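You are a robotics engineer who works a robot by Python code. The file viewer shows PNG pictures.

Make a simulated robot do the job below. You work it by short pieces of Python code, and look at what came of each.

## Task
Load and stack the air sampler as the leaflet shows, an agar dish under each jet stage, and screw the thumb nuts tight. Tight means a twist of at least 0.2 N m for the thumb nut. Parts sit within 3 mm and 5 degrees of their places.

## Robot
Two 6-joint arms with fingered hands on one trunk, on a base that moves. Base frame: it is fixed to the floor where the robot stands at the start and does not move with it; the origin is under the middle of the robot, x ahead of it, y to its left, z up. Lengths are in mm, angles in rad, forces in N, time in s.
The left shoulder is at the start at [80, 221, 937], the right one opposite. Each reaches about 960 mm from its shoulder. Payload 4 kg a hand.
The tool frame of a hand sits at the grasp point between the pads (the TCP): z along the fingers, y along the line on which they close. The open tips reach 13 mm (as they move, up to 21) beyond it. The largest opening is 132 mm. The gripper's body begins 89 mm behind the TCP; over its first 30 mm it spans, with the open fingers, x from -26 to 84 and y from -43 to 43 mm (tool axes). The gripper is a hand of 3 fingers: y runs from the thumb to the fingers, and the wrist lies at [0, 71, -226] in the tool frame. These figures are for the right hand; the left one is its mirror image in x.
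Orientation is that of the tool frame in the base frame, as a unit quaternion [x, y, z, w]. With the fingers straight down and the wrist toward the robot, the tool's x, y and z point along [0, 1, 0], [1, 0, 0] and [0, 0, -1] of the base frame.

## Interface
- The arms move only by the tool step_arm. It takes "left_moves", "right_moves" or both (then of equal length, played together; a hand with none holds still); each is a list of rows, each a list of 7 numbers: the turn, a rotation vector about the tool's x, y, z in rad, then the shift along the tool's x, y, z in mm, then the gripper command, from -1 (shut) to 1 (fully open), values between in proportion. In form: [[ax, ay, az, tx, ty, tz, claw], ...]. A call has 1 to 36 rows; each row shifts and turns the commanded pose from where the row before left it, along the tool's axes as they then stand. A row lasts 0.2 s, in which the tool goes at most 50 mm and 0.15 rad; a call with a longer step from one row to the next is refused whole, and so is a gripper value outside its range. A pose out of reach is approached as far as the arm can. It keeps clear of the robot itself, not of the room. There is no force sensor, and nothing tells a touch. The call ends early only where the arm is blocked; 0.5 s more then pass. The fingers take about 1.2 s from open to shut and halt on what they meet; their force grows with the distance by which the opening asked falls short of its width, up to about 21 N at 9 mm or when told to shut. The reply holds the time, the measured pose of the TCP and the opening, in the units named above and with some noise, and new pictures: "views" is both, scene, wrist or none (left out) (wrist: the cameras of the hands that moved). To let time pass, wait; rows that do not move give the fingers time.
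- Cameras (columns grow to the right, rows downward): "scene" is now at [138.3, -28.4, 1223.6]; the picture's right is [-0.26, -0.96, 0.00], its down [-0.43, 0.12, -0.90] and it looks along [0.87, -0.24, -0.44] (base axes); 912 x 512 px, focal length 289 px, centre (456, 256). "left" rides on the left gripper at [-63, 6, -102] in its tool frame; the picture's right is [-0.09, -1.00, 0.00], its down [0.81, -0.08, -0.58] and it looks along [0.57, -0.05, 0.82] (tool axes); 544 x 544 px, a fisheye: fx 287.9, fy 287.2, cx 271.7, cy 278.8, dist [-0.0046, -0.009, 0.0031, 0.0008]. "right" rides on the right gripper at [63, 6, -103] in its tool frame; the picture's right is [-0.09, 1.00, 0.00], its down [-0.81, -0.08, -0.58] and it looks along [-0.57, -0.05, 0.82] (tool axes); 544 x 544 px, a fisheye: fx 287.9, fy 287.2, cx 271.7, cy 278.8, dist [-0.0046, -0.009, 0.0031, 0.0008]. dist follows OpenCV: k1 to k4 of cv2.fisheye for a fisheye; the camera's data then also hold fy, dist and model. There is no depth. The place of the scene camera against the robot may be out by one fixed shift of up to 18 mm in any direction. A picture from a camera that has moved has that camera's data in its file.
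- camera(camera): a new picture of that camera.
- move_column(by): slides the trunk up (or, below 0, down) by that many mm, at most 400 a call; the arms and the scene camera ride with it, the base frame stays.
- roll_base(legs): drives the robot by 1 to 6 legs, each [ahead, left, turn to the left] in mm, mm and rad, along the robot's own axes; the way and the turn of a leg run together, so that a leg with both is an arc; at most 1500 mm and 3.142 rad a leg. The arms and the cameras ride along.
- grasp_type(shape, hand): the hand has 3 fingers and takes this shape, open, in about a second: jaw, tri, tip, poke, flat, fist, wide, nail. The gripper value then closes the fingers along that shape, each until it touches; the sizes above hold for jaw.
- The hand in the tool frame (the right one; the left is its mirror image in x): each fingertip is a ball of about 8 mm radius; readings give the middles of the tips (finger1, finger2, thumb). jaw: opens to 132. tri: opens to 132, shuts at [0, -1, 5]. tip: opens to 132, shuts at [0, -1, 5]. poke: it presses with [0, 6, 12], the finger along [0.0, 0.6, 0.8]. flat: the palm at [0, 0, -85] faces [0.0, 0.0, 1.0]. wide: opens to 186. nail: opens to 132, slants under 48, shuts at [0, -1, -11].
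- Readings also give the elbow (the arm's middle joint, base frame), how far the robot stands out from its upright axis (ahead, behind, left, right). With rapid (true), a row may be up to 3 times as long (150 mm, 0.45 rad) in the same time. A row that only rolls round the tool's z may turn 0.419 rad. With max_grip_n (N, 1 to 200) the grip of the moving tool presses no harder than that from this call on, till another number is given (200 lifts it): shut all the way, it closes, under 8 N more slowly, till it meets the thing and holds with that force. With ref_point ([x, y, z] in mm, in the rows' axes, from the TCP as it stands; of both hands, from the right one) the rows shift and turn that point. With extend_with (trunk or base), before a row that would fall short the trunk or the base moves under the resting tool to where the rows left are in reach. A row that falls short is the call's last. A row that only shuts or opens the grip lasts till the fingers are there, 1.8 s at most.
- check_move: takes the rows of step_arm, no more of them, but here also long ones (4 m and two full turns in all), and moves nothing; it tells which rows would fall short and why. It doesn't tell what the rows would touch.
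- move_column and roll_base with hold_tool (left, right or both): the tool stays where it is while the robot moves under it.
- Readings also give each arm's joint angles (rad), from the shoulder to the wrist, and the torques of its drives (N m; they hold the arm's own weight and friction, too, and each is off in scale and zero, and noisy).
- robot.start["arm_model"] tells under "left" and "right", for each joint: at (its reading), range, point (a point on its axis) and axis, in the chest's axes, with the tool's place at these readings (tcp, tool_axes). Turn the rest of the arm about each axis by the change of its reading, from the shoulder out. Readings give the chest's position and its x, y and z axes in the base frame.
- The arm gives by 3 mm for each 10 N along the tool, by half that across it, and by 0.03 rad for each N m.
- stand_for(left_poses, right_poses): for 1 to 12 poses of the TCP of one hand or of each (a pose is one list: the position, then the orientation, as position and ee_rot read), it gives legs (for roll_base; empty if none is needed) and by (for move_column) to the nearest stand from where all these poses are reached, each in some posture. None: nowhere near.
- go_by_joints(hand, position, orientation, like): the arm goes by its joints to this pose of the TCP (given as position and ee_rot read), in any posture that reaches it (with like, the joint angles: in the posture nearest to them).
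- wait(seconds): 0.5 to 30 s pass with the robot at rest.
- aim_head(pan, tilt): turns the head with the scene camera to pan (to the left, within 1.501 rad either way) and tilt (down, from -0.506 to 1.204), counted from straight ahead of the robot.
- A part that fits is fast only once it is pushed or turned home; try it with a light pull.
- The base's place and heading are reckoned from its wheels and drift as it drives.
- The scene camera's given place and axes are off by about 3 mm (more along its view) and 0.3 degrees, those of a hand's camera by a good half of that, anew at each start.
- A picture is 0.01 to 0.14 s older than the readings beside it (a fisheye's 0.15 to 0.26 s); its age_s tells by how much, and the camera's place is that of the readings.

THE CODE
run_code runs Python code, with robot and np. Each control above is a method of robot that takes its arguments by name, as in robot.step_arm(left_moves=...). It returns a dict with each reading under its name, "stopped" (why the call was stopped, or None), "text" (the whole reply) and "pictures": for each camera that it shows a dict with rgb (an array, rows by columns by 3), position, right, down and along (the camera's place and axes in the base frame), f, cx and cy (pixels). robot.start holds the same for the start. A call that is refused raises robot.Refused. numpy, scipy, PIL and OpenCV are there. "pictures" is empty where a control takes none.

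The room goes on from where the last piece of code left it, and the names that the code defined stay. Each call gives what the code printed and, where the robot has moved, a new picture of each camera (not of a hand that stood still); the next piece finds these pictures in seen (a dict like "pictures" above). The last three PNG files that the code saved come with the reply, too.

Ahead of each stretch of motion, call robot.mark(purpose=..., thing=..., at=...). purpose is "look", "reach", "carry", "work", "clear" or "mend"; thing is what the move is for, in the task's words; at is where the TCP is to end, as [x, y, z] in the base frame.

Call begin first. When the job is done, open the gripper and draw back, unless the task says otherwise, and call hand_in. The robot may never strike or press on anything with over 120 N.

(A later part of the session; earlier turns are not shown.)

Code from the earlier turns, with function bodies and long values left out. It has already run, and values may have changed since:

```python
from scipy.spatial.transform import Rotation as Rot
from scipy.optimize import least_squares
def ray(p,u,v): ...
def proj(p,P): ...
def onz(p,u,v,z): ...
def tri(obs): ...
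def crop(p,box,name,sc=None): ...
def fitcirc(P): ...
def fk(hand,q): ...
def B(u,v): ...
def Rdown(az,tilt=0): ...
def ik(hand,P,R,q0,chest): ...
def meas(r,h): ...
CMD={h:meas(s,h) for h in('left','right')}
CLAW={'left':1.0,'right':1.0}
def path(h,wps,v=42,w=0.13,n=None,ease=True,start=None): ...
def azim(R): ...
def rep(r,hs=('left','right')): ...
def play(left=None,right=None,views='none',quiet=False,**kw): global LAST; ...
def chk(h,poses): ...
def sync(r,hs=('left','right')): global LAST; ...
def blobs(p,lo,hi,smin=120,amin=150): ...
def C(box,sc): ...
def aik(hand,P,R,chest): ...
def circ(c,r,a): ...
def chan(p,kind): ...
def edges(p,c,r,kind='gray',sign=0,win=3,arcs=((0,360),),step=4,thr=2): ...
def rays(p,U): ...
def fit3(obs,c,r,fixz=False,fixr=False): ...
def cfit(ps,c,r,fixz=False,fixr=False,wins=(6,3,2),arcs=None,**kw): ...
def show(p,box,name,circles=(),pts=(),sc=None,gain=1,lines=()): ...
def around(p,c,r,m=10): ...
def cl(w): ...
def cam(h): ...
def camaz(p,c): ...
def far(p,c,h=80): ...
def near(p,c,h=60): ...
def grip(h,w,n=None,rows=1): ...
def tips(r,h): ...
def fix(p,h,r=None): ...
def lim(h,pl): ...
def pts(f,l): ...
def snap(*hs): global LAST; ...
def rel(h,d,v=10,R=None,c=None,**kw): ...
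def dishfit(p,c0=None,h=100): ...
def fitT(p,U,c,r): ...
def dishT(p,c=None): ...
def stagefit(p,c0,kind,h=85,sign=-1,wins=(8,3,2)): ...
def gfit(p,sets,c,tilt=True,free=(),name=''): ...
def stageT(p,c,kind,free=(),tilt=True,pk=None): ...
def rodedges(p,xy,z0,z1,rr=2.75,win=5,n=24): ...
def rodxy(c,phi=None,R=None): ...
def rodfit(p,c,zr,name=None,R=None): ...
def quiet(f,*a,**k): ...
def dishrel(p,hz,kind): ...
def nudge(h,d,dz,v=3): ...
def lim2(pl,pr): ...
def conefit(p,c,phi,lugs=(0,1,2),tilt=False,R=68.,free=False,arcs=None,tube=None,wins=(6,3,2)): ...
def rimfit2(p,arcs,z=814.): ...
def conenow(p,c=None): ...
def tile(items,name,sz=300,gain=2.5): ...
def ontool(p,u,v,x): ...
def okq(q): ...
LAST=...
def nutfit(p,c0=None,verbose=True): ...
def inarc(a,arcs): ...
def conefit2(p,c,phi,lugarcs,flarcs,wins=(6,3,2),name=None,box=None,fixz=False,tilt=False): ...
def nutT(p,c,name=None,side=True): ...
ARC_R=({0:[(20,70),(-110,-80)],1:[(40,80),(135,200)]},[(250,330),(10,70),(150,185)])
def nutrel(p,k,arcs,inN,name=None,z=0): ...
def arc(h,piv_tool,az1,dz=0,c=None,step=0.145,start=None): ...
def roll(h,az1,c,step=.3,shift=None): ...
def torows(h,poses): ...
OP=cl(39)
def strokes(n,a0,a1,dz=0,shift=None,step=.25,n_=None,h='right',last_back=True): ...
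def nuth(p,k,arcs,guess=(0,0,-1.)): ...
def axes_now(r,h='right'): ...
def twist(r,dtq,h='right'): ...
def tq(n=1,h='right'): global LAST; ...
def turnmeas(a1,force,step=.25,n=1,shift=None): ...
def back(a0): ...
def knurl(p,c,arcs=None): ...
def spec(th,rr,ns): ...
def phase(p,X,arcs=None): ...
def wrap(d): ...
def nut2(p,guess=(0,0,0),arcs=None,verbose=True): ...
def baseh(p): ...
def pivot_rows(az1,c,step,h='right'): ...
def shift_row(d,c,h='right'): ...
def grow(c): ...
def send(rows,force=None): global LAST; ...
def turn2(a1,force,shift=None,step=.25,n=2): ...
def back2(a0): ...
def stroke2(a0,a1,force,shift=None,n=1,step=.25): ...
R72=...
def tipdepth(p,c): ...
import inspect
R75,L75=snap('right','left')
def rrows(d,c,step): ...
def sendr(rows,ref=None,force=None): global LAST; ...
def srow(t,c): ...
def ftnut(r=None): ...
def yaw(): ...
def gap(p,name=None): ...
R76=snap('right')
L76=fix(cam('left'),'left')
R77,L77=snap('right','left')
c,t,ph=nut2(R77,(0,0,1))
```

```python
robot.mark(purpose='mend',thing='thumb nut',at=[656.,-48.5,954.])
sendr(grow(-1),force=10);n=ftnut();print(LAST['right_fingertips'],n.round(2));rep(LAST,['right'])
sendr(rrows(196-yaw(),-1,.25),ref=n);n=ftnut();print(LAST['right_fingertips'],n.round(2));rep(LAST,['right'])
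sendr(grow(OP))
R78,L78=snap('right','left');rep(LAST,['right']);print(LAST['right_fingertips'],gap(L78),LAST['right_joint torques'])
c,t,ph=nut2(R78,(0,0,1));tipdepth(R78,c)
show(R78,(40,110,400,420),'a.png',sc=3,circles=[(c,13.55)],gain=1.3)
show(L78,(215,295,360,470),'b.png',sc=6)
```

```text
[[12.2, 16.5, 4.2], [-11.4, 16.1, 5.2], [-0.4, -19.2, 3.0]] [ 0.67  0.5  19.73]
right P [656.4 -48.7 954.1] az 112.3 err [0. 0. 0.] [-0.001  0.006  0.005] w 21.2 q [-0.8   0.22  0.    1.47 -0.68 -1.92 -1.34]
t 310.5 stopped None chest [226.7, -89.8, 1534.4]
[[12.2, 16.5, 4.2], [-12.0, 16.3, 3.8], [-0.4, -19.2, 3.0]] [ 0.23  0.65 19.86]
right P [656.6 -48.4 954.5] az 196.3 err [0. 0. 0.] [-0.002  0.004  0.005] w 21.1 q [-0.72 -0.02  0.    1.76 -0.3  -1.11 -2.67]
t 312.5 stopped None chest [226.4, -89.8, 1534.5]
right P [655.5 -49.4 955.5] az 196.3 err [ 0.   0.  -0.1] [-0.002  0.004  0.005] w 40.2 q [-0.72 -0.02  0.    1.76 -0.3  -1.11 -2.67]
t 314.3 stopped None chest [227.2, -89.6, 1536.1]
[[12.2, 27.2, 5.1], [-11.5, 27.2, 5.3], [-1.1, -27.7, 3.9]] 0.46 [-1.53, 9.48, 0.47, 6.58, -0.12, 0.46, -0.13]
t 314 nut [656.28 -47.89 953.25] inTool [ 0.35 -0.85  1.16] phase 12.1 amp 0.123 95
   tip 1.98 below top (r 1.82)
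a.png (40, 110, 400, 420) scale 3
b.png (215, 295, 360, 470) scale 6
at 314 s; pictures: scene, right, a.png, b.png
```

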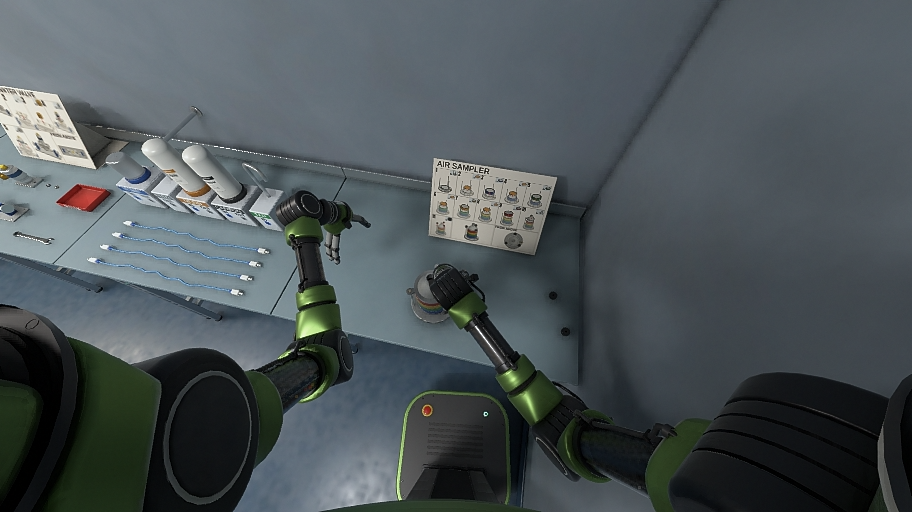

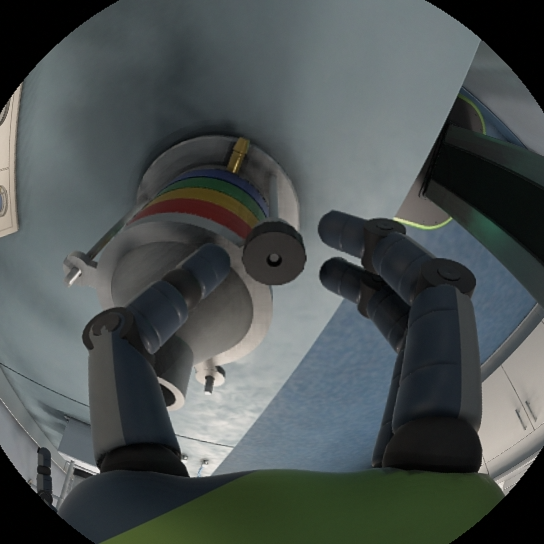

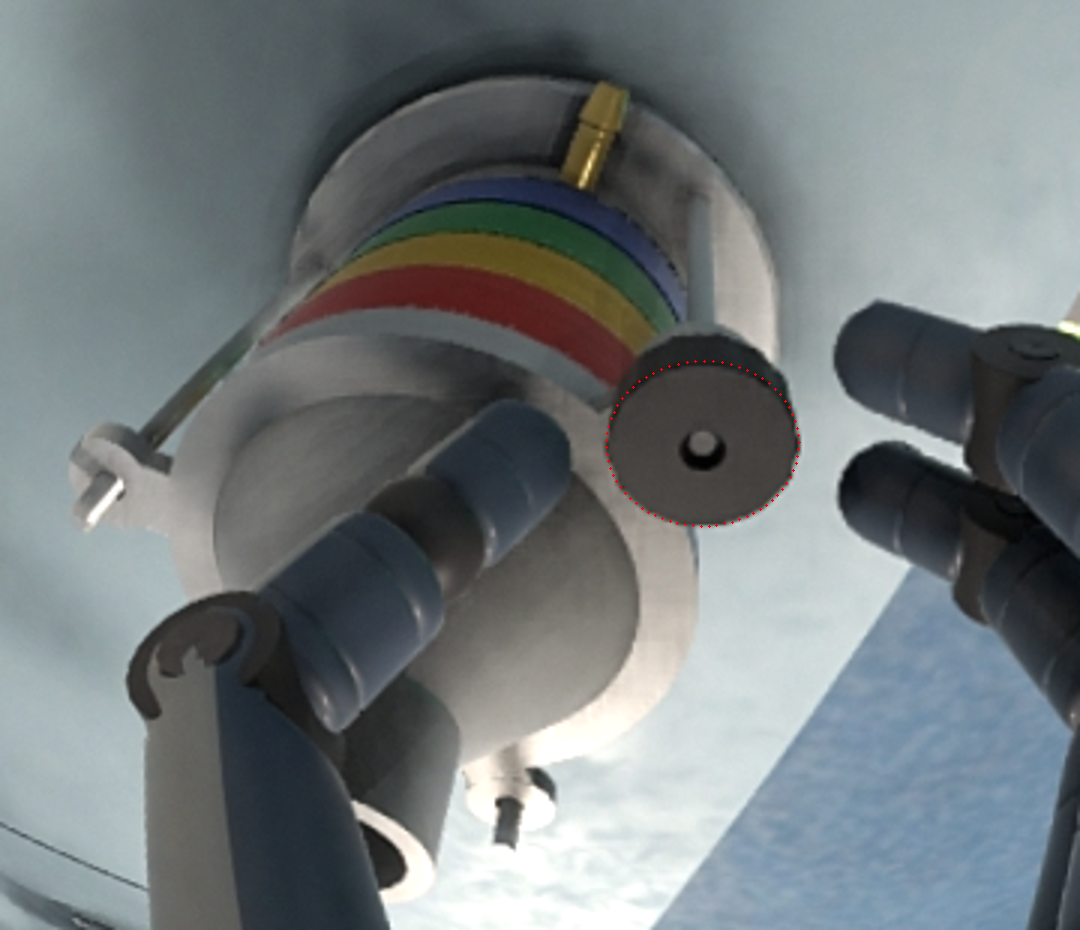

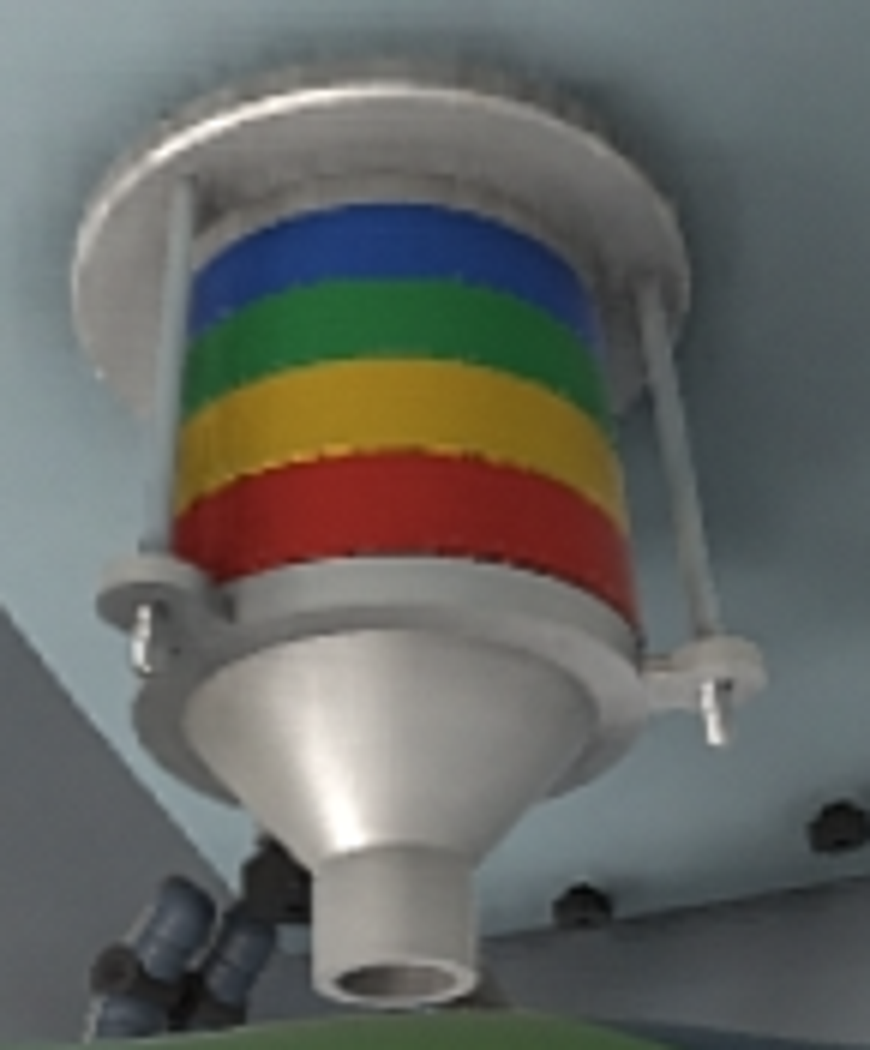

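```python
robot.mark(purpose='mend',thing='thumb nut',at=[656.,-48.5,954.5])
sendr(rrows(150-yaw(),OP,.3),ref=t)
sendr(grow(-1),force=10);n=ftnut();print(LAST['right_fingertips'],n.round(2));rep(LAST,['right'])
sendr(rrows(186-yaw(),-1,.25)+grow(OP),ref=n)
R79,L79=snap('right','left');rep(LAST,['right']);print(LAST['right_fingertips'],gap(L79),LAST['right_joint torques'])
c,t,ph=nut2(R79,(0,0,1));tipdepth(R79,c)
x,Hs=conefit2(R79,[701,2,936.5],np.radians(-12.7),*ARC_R,tilt=False,name='a.png',box=(40,110,400,420));print([h.round(1) for h in Hs])
show(L79,(215,295,360,470),'b.png',sc=6)
```

```text
[[11.5, 18.7, 4.4], [-11.6, 17.2, 5.5], [0.0, -20.9, 3.1]] [ 1.1   0.25 21.18]
right P [656.1 -47.8 954.3] az 150.5 err [0. 0. 0.] [ 0.001 -0.002  0.009] w 23.6 q [-0.8   0.09  0.    1.63 -0.67 -1.52 -1.86]
t 317.3 stopped None chest [227.2, -89.2, 1536.1]
right P [656.4 -47.3 954.9] az 186.3 err [0. 0. 0.] [-0.003 -0.     0.006] w 38.8 q [-0.74  0.    0.    1.74 -0.42 -1.18 -2.46]
t 320.1 stopped None chest [227.1, -89.5, 1536.1]
[[12.0, 26.5, 5.9], [-11.8, 27.4, 5.6], [0.3, -27.8, 4.3]] 0.07 [-1.47, 9.74, 0.36, 6.47, -0.26, 0.39, -0.12]
t 320 nut [655.89 -48.75 953.6 ] inTool [ 0.96 -0.62  2.01] phase 18.0 amp 0.149 95
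   tip 2.18 below top (r 1.92)
cone [701.71   2.92 937.14] phi -11.89 tilt [0. 0.] res 0.09 80
a.png (40, 110, 400, 420) scale 3
[array([768.3, -11.1, 937.1]), array([680.6,  67.6, 937.1]), array([656.3, -47.7, 937.1]), array([701.7,   2.9, 937.1])]
b.png (215, 295, 360, 470) scale 6
at 320 s; pictures: scene, right, a.png, b.png
```

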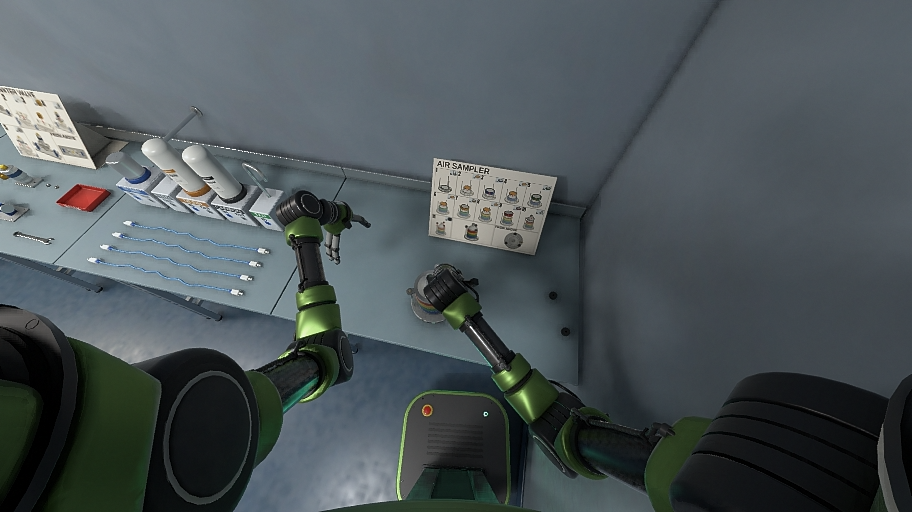

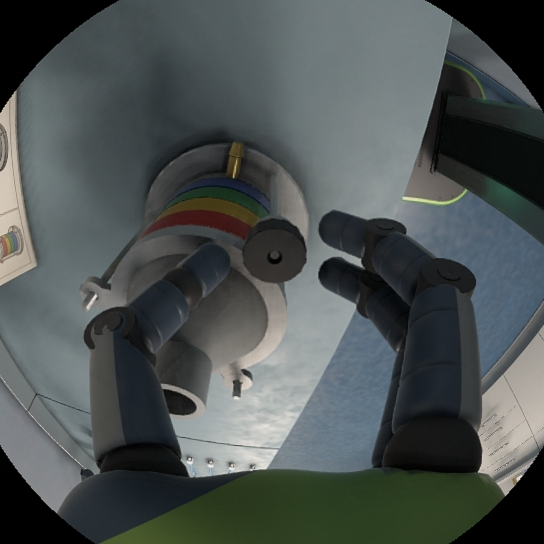

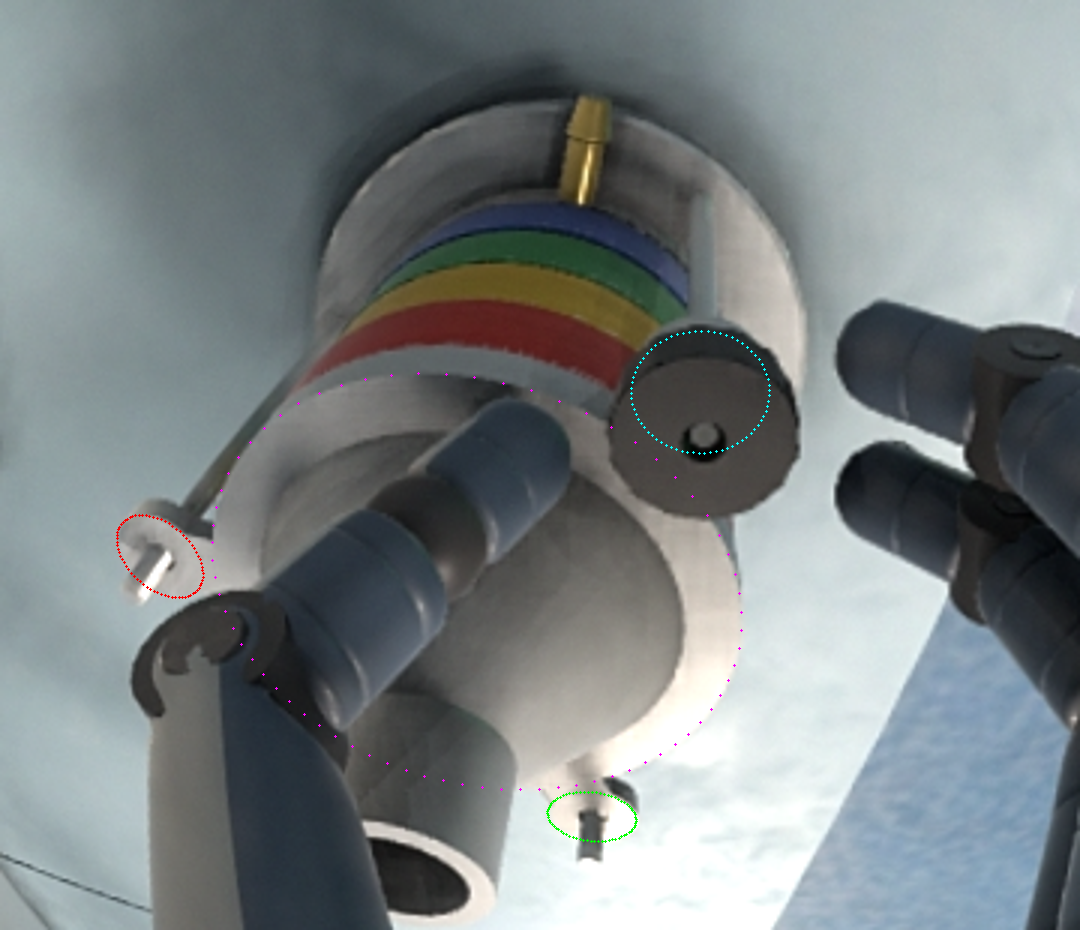

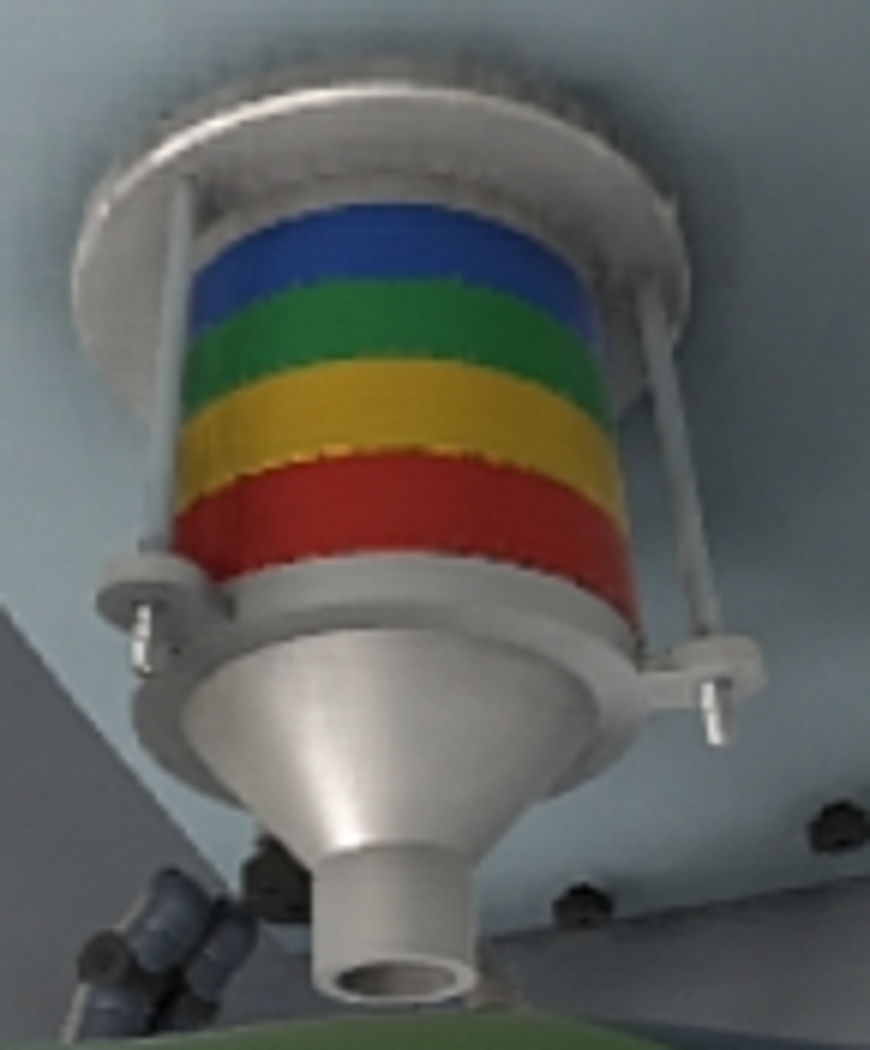

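```python
am=robot.start['arm_model']['right']
print([j['range'] for j in am['joints']] if 'joints' in am else am)
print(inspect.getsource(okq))
ch=np.array(LAST['chest position']);print(ch,{k:v for k,v in LAST.items() if 'stand' in k or 'column' in k or 'base' in k})
rods={'B':(768,-11.3),'L':(680.3,67),'R':(656,-48.5)}
for k,xy in rods.items():
    print(k)
    for a in range(10,350,10):
        q=aik('right',[*xy,955],Rdown(a),ch);print('  ',a,q.round(2),okq(q) if q[0]<8 else '')
print(LAST['text'][:1500])
```

```text
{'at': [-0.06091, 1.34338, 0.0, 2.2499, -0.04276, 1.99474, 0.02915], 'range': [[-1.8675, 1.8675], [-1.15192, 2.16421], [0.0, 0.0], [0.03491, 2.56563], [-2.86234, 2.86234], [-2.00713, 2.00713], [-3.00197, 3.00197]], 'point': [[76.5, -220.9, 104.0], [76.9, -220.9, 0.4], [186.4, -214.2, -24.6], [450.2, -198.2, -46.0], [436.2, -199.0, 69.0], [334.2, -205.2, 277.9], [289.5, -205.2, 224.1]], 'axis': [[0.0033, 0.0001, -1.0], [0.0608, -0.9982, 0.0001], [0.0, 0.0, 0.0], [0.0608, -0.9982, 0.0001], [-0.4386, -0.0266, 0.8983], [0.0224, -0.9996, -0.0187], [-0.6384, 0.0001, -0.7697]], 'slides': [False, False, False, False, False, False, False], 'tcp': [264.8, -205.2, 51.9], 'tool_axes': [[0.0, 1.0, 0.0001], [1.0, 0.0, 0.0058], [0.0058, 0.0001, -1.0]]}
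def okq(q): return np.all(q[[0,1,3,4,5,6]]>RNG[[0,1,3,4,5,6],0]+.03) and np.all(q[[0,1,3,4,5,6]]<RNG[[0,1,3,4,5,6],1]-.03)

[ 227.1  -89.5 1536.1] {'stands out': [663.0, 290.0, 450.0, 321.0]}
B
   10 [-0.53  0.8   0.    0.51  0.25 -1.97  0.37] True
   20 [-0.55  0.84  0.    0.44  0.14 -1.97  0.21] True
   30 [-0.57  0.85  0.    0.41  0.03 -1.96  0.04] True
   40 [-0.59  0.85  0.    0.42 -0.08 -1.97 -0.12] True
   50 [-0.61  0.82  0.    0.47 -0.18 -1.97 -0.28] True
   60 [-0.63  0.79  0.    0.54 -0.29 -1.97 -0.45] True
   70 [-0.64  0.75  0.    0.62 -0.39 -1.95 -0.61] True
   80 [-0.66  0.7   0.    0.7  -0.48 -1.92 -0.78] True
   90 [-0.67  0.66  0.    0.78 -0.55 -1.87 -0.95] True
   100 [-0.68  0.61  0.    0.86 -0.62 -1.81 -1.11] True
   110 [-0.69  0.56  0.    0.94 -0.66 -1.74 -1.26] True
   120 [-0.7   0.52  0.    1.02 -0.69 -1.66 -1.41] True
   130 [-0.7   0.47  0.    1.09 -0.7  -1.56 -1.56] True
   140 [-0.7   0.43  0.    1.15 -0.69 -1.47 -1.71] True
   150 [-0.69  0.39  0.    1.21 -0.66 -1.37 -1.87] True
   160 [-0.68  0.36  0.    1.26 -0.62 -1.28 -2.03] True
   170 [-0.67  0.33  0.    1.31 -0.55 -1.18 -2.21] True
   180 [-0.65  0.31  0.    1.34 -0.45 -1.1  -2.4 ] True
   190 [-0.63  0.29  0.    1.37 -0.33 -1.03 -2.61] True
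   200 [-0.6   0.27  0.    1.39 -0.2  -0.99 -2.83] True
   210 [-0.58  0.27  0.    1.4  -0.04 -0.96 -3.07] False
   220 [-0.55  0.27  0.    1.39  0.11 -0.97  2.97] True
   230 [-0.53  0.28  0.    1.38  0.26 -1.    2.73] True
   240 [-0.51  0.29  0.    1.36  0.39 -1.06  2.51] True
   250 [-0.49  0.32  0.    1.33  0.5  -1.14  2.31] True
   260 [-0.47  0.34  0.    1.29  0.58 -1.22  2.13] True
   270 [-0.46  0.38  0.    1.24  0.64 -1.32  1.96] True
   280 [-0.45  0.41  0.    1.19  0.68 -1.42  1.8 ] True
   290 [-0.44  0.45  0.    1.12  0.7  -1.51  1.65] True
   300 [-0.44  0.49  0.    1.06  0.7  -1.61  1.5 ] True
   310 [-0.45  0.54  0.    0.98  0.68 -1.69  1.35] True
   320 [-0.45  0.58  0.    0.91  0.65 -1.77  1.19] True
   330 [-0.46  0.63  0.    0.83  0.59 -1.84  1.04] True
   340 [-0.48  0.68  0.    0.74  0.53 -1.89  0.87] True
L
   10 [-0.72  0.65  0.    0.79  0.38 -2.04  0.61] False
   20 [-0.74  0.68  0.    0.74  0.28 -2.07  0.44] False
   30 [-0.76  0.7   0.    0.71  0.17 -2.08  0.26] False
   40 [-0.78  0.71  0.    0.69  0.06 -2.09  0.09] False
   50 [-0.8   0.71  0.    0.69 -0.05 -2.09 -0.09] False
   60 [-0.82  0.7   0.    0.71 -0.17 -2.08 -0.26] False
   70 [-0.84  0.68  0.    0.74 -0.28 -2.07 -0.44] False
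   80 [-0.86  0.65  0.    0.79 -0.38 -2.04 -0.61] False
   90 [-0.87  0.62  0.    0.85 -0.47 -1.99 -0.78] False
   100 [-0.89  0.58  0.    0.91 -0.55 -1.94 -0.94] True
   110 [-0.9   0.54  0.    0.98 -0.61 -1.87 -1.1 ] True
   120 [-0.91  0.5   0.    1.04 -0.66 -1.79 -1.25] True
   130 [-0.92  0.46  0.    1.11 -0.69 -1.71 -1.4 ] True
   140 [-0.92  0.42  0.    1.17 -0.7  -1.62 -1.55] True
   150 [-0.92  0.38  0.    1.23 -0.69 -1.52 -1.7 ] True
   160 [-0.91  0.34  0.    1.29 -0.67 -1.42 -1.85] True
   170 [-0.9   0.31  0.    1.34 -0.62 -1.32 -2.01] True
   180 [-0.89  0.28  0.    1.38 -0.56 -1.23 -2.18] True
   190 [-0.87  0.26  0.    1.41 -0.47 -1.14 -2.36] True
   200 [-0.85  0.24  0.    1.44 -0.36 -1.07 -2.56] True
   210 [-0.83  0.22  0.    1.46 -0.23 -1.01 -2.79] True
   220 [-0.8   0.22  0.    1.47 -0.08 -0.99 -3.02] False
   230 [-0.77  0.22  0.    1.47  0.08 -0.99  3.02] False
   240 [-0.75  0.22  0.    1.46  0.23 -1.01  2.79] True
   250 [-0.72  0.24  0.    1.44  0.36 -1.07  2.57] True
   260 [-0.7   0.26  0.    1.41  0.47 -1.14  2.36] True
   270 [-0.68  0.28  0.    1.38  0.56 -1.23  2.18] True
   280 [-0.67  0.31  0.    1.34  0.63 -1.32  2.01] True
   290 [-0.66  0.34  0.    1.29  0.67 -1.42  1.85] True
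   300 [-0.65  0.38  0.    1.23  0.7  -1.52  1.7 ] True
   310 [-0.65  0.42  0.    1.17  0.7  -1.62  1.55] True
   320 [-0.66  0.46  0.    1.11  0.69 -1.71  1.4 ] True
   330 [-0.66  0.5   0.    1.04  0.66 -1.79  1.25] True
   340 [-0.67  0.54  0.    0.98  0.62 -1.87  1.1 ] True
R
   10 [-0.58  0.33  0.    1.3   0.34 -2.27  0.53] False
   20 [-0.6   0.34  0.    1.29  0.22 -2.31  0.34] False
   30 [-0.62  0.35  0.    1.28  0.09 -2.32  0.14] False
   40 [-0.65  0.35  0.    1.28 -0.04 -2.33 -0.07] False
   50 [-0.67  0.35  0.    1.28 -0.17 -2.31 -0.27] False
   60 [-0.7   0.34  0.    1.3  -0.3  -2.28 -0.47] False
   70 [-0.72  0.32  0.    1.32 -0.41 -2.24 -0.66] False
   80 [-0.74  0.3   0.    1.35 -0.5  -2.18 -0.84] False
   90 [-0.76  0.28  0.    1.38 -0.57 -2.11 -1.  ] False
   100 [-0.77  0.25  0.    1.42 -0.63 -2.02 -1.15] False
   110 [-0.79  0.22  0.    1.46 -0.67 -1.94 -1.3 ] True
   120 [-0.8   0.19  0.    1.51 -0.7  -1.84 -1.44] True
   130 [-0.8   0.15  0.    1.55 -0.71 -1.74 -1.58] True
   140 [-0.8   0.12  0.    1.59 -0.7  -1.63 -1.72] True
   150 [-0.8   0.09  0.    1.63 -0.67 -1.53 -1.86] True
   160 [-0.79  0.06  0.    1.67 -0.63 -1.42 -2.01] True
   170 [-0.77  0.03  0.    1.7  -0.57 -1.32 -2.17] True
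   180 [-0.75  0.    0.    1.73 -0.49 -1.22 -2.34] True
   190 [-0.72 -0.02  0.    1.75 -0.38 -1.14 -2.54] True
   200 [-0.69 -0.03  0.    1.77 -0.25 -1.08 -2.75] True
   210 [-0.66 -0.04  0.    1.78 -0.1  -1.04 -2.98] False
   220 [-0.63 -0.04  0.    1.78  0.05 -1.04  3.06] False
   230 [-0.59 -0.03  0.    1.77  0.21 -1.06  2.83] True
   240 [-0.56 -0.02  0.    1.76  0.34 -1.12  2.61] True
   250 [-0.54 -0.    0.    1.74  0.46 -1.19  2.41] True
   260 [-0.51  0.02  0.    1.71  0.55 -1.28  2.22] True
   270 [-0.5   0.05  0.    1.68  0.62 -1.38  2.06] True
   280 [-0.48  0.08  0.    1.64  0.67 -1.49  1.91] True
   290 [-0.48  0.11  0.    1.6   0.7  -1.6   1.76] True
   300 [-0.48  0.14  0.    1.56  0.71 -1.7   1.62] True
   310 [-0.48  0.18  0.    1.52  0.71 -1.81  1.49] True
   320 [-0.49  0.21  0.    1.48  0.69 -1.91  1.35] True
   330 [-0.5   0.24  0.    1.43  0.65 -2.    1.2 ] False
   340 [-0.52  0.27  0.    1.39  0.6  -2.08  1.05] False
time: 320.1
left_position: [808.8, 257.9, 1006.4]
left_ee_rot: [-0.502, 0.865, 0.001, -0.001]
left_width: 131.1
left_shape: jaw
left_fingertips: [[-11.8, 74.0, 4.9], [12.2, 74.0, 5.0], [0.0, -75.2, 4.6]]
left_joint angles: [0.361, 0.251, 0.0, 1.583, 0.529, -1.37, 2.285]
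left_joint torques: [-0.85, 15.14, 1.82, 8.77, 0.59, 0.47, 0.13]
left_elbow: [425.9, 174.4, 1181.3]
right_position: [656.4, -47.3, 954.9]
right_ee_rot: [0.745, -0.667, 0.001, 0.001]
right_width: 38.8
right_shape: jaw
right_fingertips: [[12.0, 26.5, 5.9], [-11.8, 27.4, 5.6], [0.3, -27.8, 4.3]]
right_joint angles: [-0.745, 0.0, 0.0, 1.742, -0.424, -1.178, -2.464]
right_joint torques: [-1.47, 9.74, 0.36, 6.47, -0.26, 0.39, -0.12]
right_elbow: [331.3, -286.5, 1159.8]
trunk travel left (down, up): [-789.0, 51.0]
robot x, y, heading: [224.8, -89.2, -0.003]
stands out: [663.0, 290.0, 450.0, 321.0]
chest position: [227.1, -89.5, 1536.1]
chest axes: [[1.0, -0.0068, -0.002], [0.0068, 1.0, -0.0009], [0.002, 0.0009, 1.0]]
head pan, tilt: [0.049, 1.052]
at 320 s; pictures: none, as the robot has not moved
```

```python
P0=CMD['right'][0].copy()
robot.mark(purpose='clear',thing='thumb nut',at=[656.,-55.,985.])
pl=path('right',[(P0+[0,0,22],Rdown(184),None),(P0+[4,-50,42],Rdown(170),cl(42)),([722,-340,935],Rdown(128),cl(46)),([738,-412.5,858],Rdown(120),None)],v=42)
print(len(pl));ok=lim('right',pl)
if ok:
    robot.mark(purpose='reach',thing='thumb nut',at=[738.,-412.5,816.5])
    play(right=pl)
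    R80=snap('right');rep(LAST,['right'])
    c,t,ph=nut2(R80,R80['Rt'].T@(np.array([738,-412.5,816.4])-R80['P']))
    show(R80,(140,100,420,380),'a.png',sc=3,circles=[(c,13.55)])
```

```text
13
qmin [-0.74 -0.09  0.    1.37 -0.64 -1.39 -2.45] qmax [ 0.1   0.07  0.    1.92 -0.44 -1.08 -1.99]
every row is in reach
right P [ 741.  -412.   858.1] az 120.5 err [3.  0.5 0.1] [0.    0.    0.009] w 45.5 q [ 0.09  0.08  0.    1.36 -0.63 -1.08 -2.  ]
t 323.6 stopped None chest [226.7, -91.6, 1535.6]
right P [ 741.  -412.   858.4] az 120.5 err [3.  0.5 0.4] [0.    0.    0.009] w 45.5 q [ 0.09  0.08  0.    1.36 -0.63 -1.08 -2.  ]
t 324.1 stopped None chest [226.5, -91.5, 1535.6]
t 324 nut [ 735.66 -412.52  817.7 ] inTool [ 2.19 -0.73 38.2 ] phase 18.8 amp 0.143 95
a.png (140, 100, 420, 380) scale 3
at 324 s; pictures: scene, right, a.png
```

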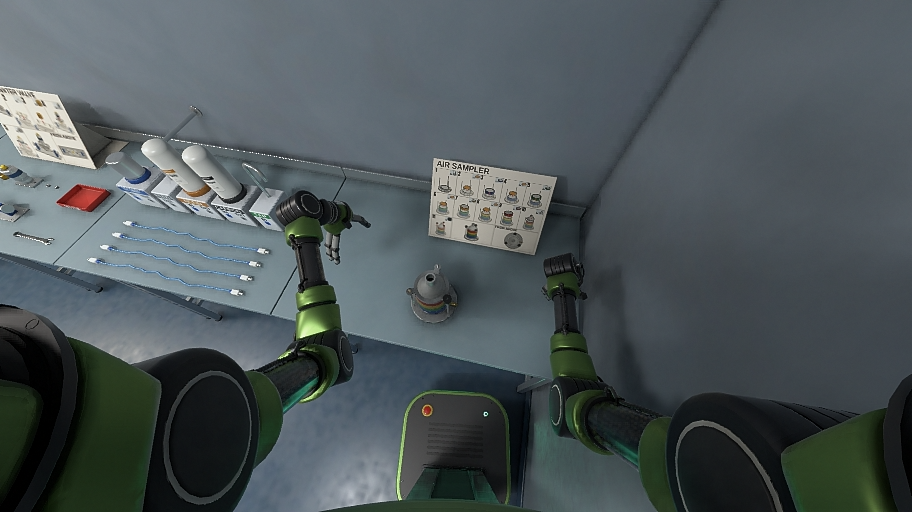

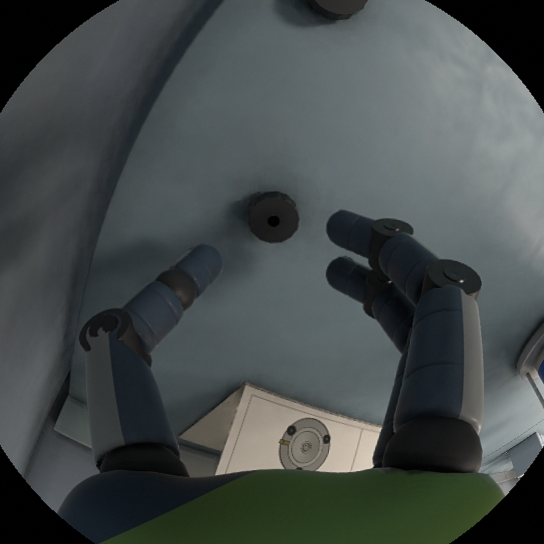

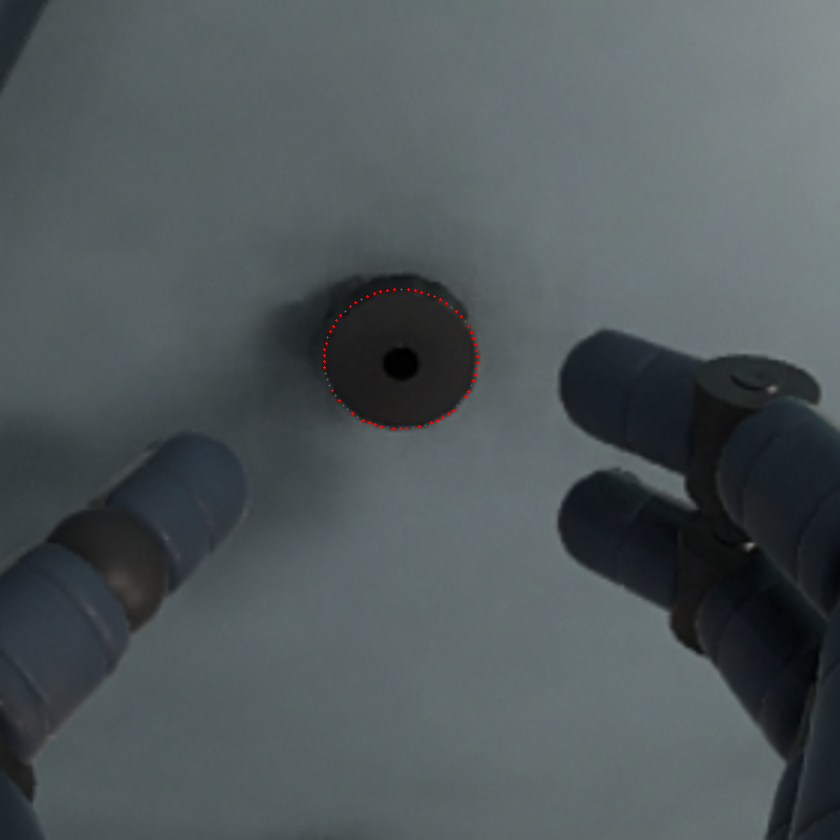

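```python
print(R80['P'].round(2))
d=R80['Rt']@np.array([1.7,-.9,37.7])
robot.mark(purpose='reach',thing='thumb nut',at=[float(v) for v in CMD['right'][0]+d])
play(right=path('right',[(CMD['right'][0]+[d[0],d[1],d[2]*.5],None,cl(42)),(CMD['right'][0]+d,None,cl(39))],v=12))
R81=snap('right');rep(LAST,['right']);print(R81['P'].round(2),LAST['right_fingertips'])
c,t,ph=nut2(R81,(0,0,1))
show(R81,(140,130,420,380),'a.png',sc=3,circles=[(c,13.55)])
```

```text
[ 737.2  -410.7   855.89]
right P [ 738.5 -415.1  819.3] az 120.5 err [ 1.532 -0.886 -1.004] [0.    0.    0.009] w 39.5 q [ 0.09  0.11  0.    1.21 -0.68 -0.98 -1.91]
t 325.7 stopped None chest [226.6, -91.6, 1535.6]
right P [ 738.5 -415.1  819.4] az 120.5 err [ 1.532 -0.886 -0.904] [0.    0.    0.009] w 39.5 q [ 0.09  0.11  0.    1.21 -0.68 -0.98 -1.91]
t 326.2 stopped None chest [226.6, -91.6, 1535.6]
[ 735.79 -413.53  818.01] [[12.3, 28.1, 5.6], [-11.7, 26.8, 5.3], [0.2, -28.0, 3.7]]
t 326 nut [ 737.08 -413.35  816.74] inTool [-1.2  -0.5   1.28] phase 15.0 amp 0.087 95
a.png (140, 130, 420, 380) scale 3
at 326 s; pictures: scene, right, a.png
```

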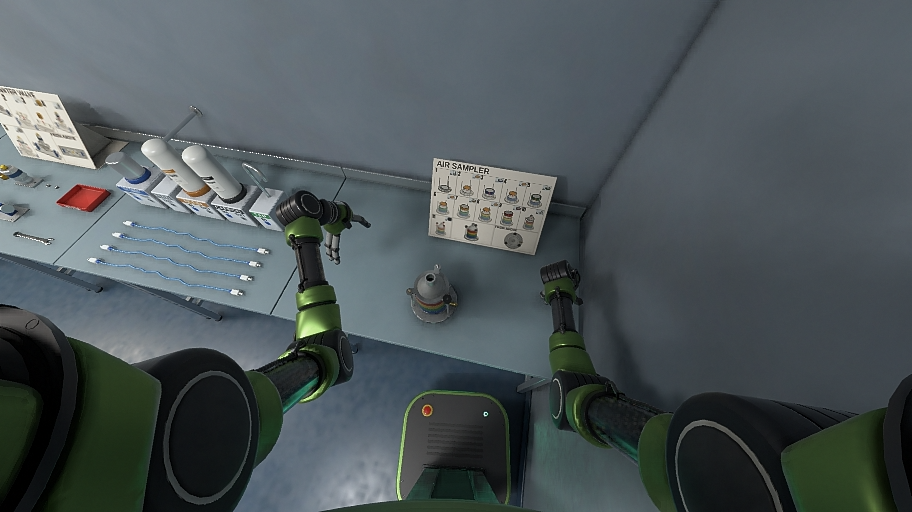

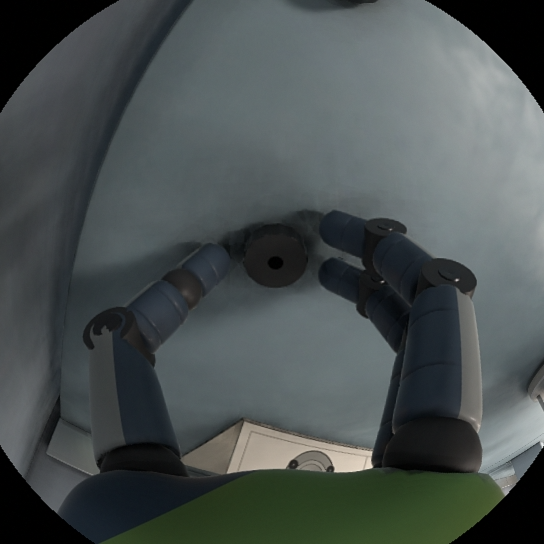

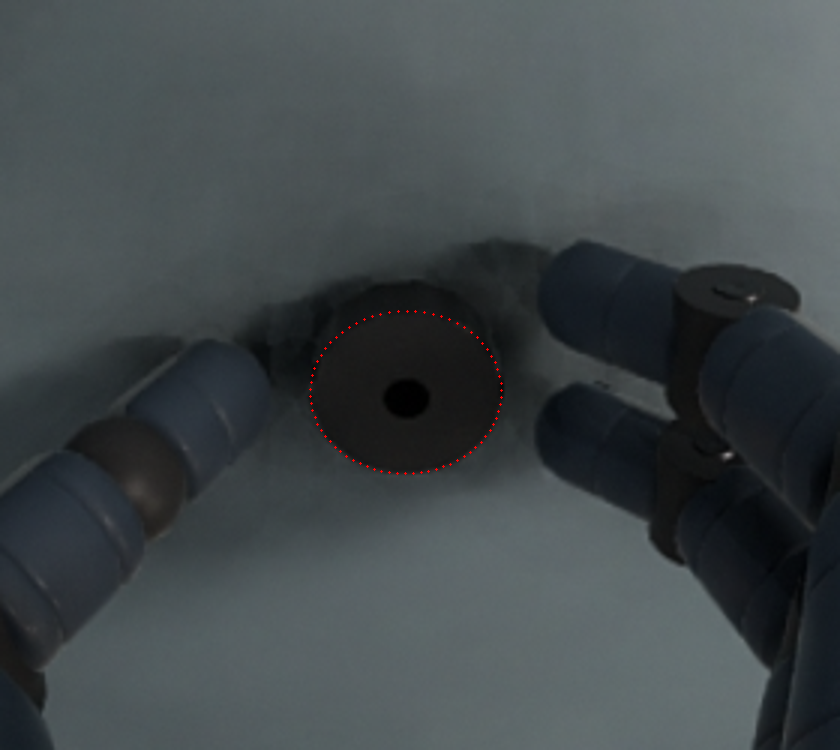

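```python
sendr(srow([-1.1,-.3,1.2],OP)+srow([0,0,0],OP)+grow(-1),force=10)
R82=snap('right');rep(LAST,['right']);print(R82['P'].round(2),LAST['right_fingertips'],ftnut().round(2))
c,t,ph=nut2(R82,(0,0,0));inN=t.copy();nutfit(R82,c)
show(R82,(190,180,360,330),'a.png',sc=6,circles=[(c,13.55),(c,3.15)],gain=2)
```

```text
right P [ 740.9 -413.5  818. ] az 120.5 err [0.  0.  0.1] [0.    0.    0.009] w 20.5 q [ 0.09  0.11  0.    1.2  -0.68 -0.97 -1.91]
t 328.6 stopped None chest [226.6, -91.6, 1535.6]
[ 737.74 -413.6   817.86] [[12.2, 19.6, 4.9], [-12.0, 19.2, 4.4], [0.1, -15.3, 3.0]] [ 0.35  4.16 19.46]
t 329 nut [ 735.58 -411.95  819.57] inTool [ 1.02  2.52 -1.72] phase 21.5 amp 0.224 85
nut [ 736.35 -411.36  818.52] inTool [ 0.06  2.63 -0.68] 24 22
a.png (190, 180, 360, 330) scale 6
at 329 s; pictures: scene, right, a.png
```

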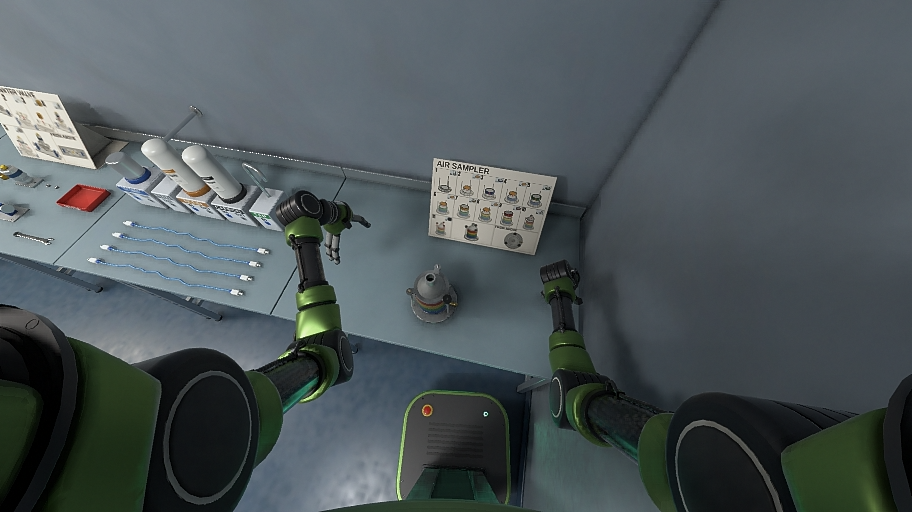

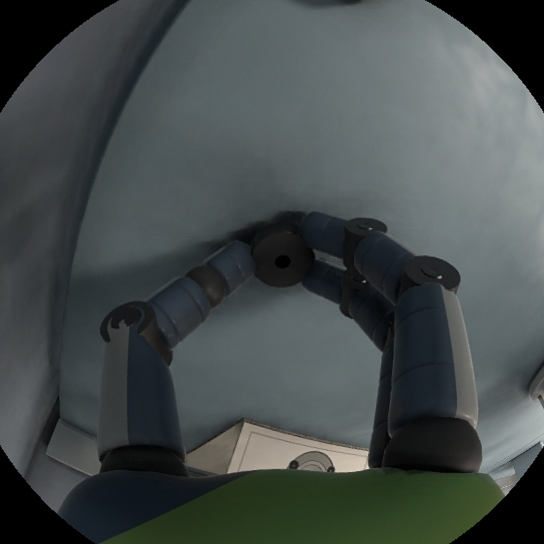

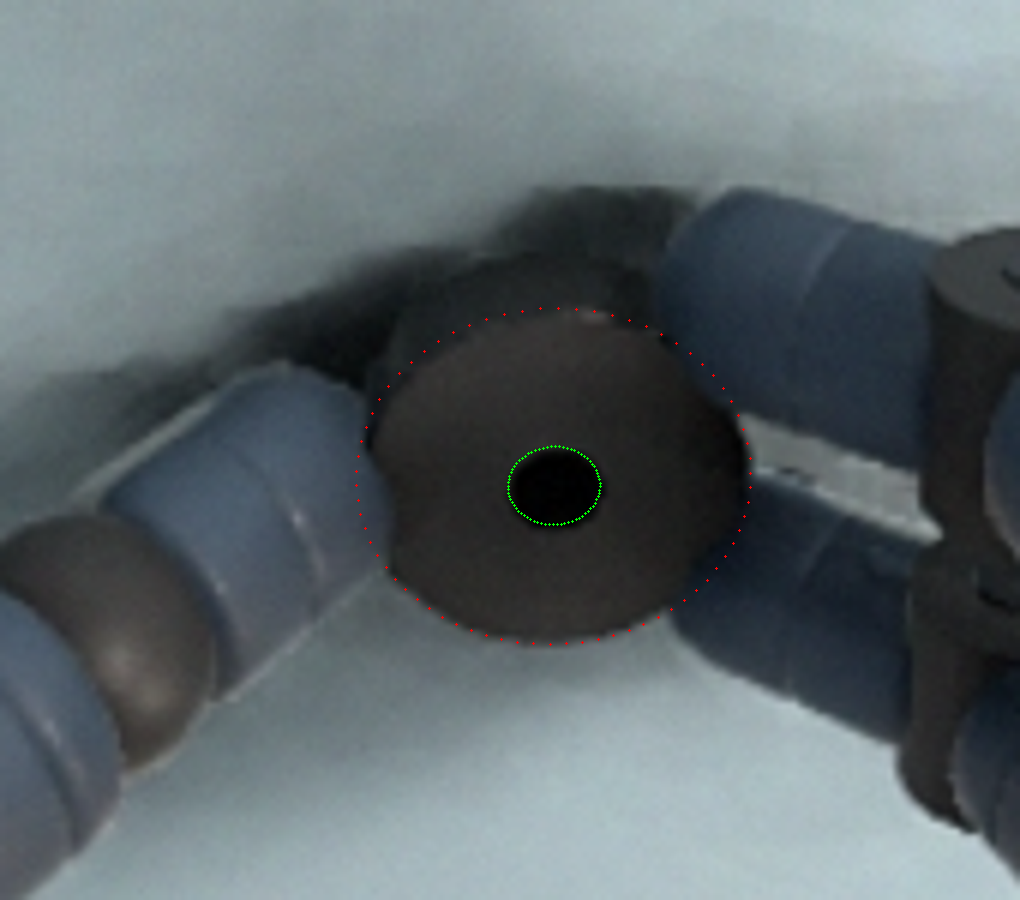

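```python
inN=np.array([.1,2.7,-.5])
P0=CMD['right'][0].copy();off=P0-R82['P'];print(off)
Rt_=Rdown(212);H=np.array([680.3,67,975.])-Rt_@inN+np.array([2.5,-.5,.5])
pl=path('right',[(P0+[0,0,25],None,None),([728,-330,950],Rdown(138),None),([700,-90,1038],Rdown(185),None),(H+[3,-22,58],Rdown(208),None),(H+[0,0,22],Rt_,None)],v=40)
pl+=path('right',[(H,None,None)],v=10,start=pl[-1][:2])
print(len(pl));ok=lim('right',pl)
print(robot.check_move(right_moves=torows('right',[(H,Rt_,-1),(H-[0,0,20],Rt_,-1),(H-[0,0,20],Rdown(175),-1),(H-[0,0,20],Rdown(138),-1)]))['text'][:400])
if ok:
    robot.mark(purpose='carry',thing='thumb nut',at=[680.,67.,955.])
    play(right=pl)
    R83,L83=snap('right','left');rep(LAST,['right']);print(R83['P'].round(2),LAST['right_fingertips'])
    show(R83,(60,110,460,450),'a.png',sc=3,gain=1.2)
    show(L83,(215,360,330,480),'b.png',sc=8,gain=1.2)
```

```text
[3.163 0.102 0.042]
21
qmin [-0.82 -0.04  0.    1.28 -0.66 -1.36 -2.86] qmax [ 0.1   0.24  0.    1.95 -0.18 -1.03 -1.94]
every row is in reach
every row is in reach
right fingertips at the last pose, as now bent (base frame): [[659.0, 72.0, 951.0], [675.0, 90.0, 951.0], [693.0, 57.0, 953.0]]
right P [681.1  68.9 974.7] az 212.4 err [-3.937  0.884 -0.3  ] [-0.001 -0.002  0.006] w 20.5 q [-0.83  0.23  0.    1.52 -0.19 -1.07 -2.85]
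t 333.9 stopped None chest [227.5, -90.0, 1535.5]
right P [681.1  68.7 974.6] az 212.4 err [-3.937  0.684 -0.4  ] [-0.001 -0.002  0.006] w 20.5 q [-0.83  0.23  0.    1.52 -0.19 -1.07 -2.85]
t 334.4 stopped None chest [227.5, -90.0, 1535.5]
[680.71  69.13 974.46] [[12.5, 17.1, 5.0], [-12.1, 18.5, 5.2], [-0.1, -17.2, 3.3]]
a.png (60, 110, 460, 450) scale 3
b.png (215, 360, 330, 480) scale 8
at 334 s; pictures: scene, right, a.png, b.png
```

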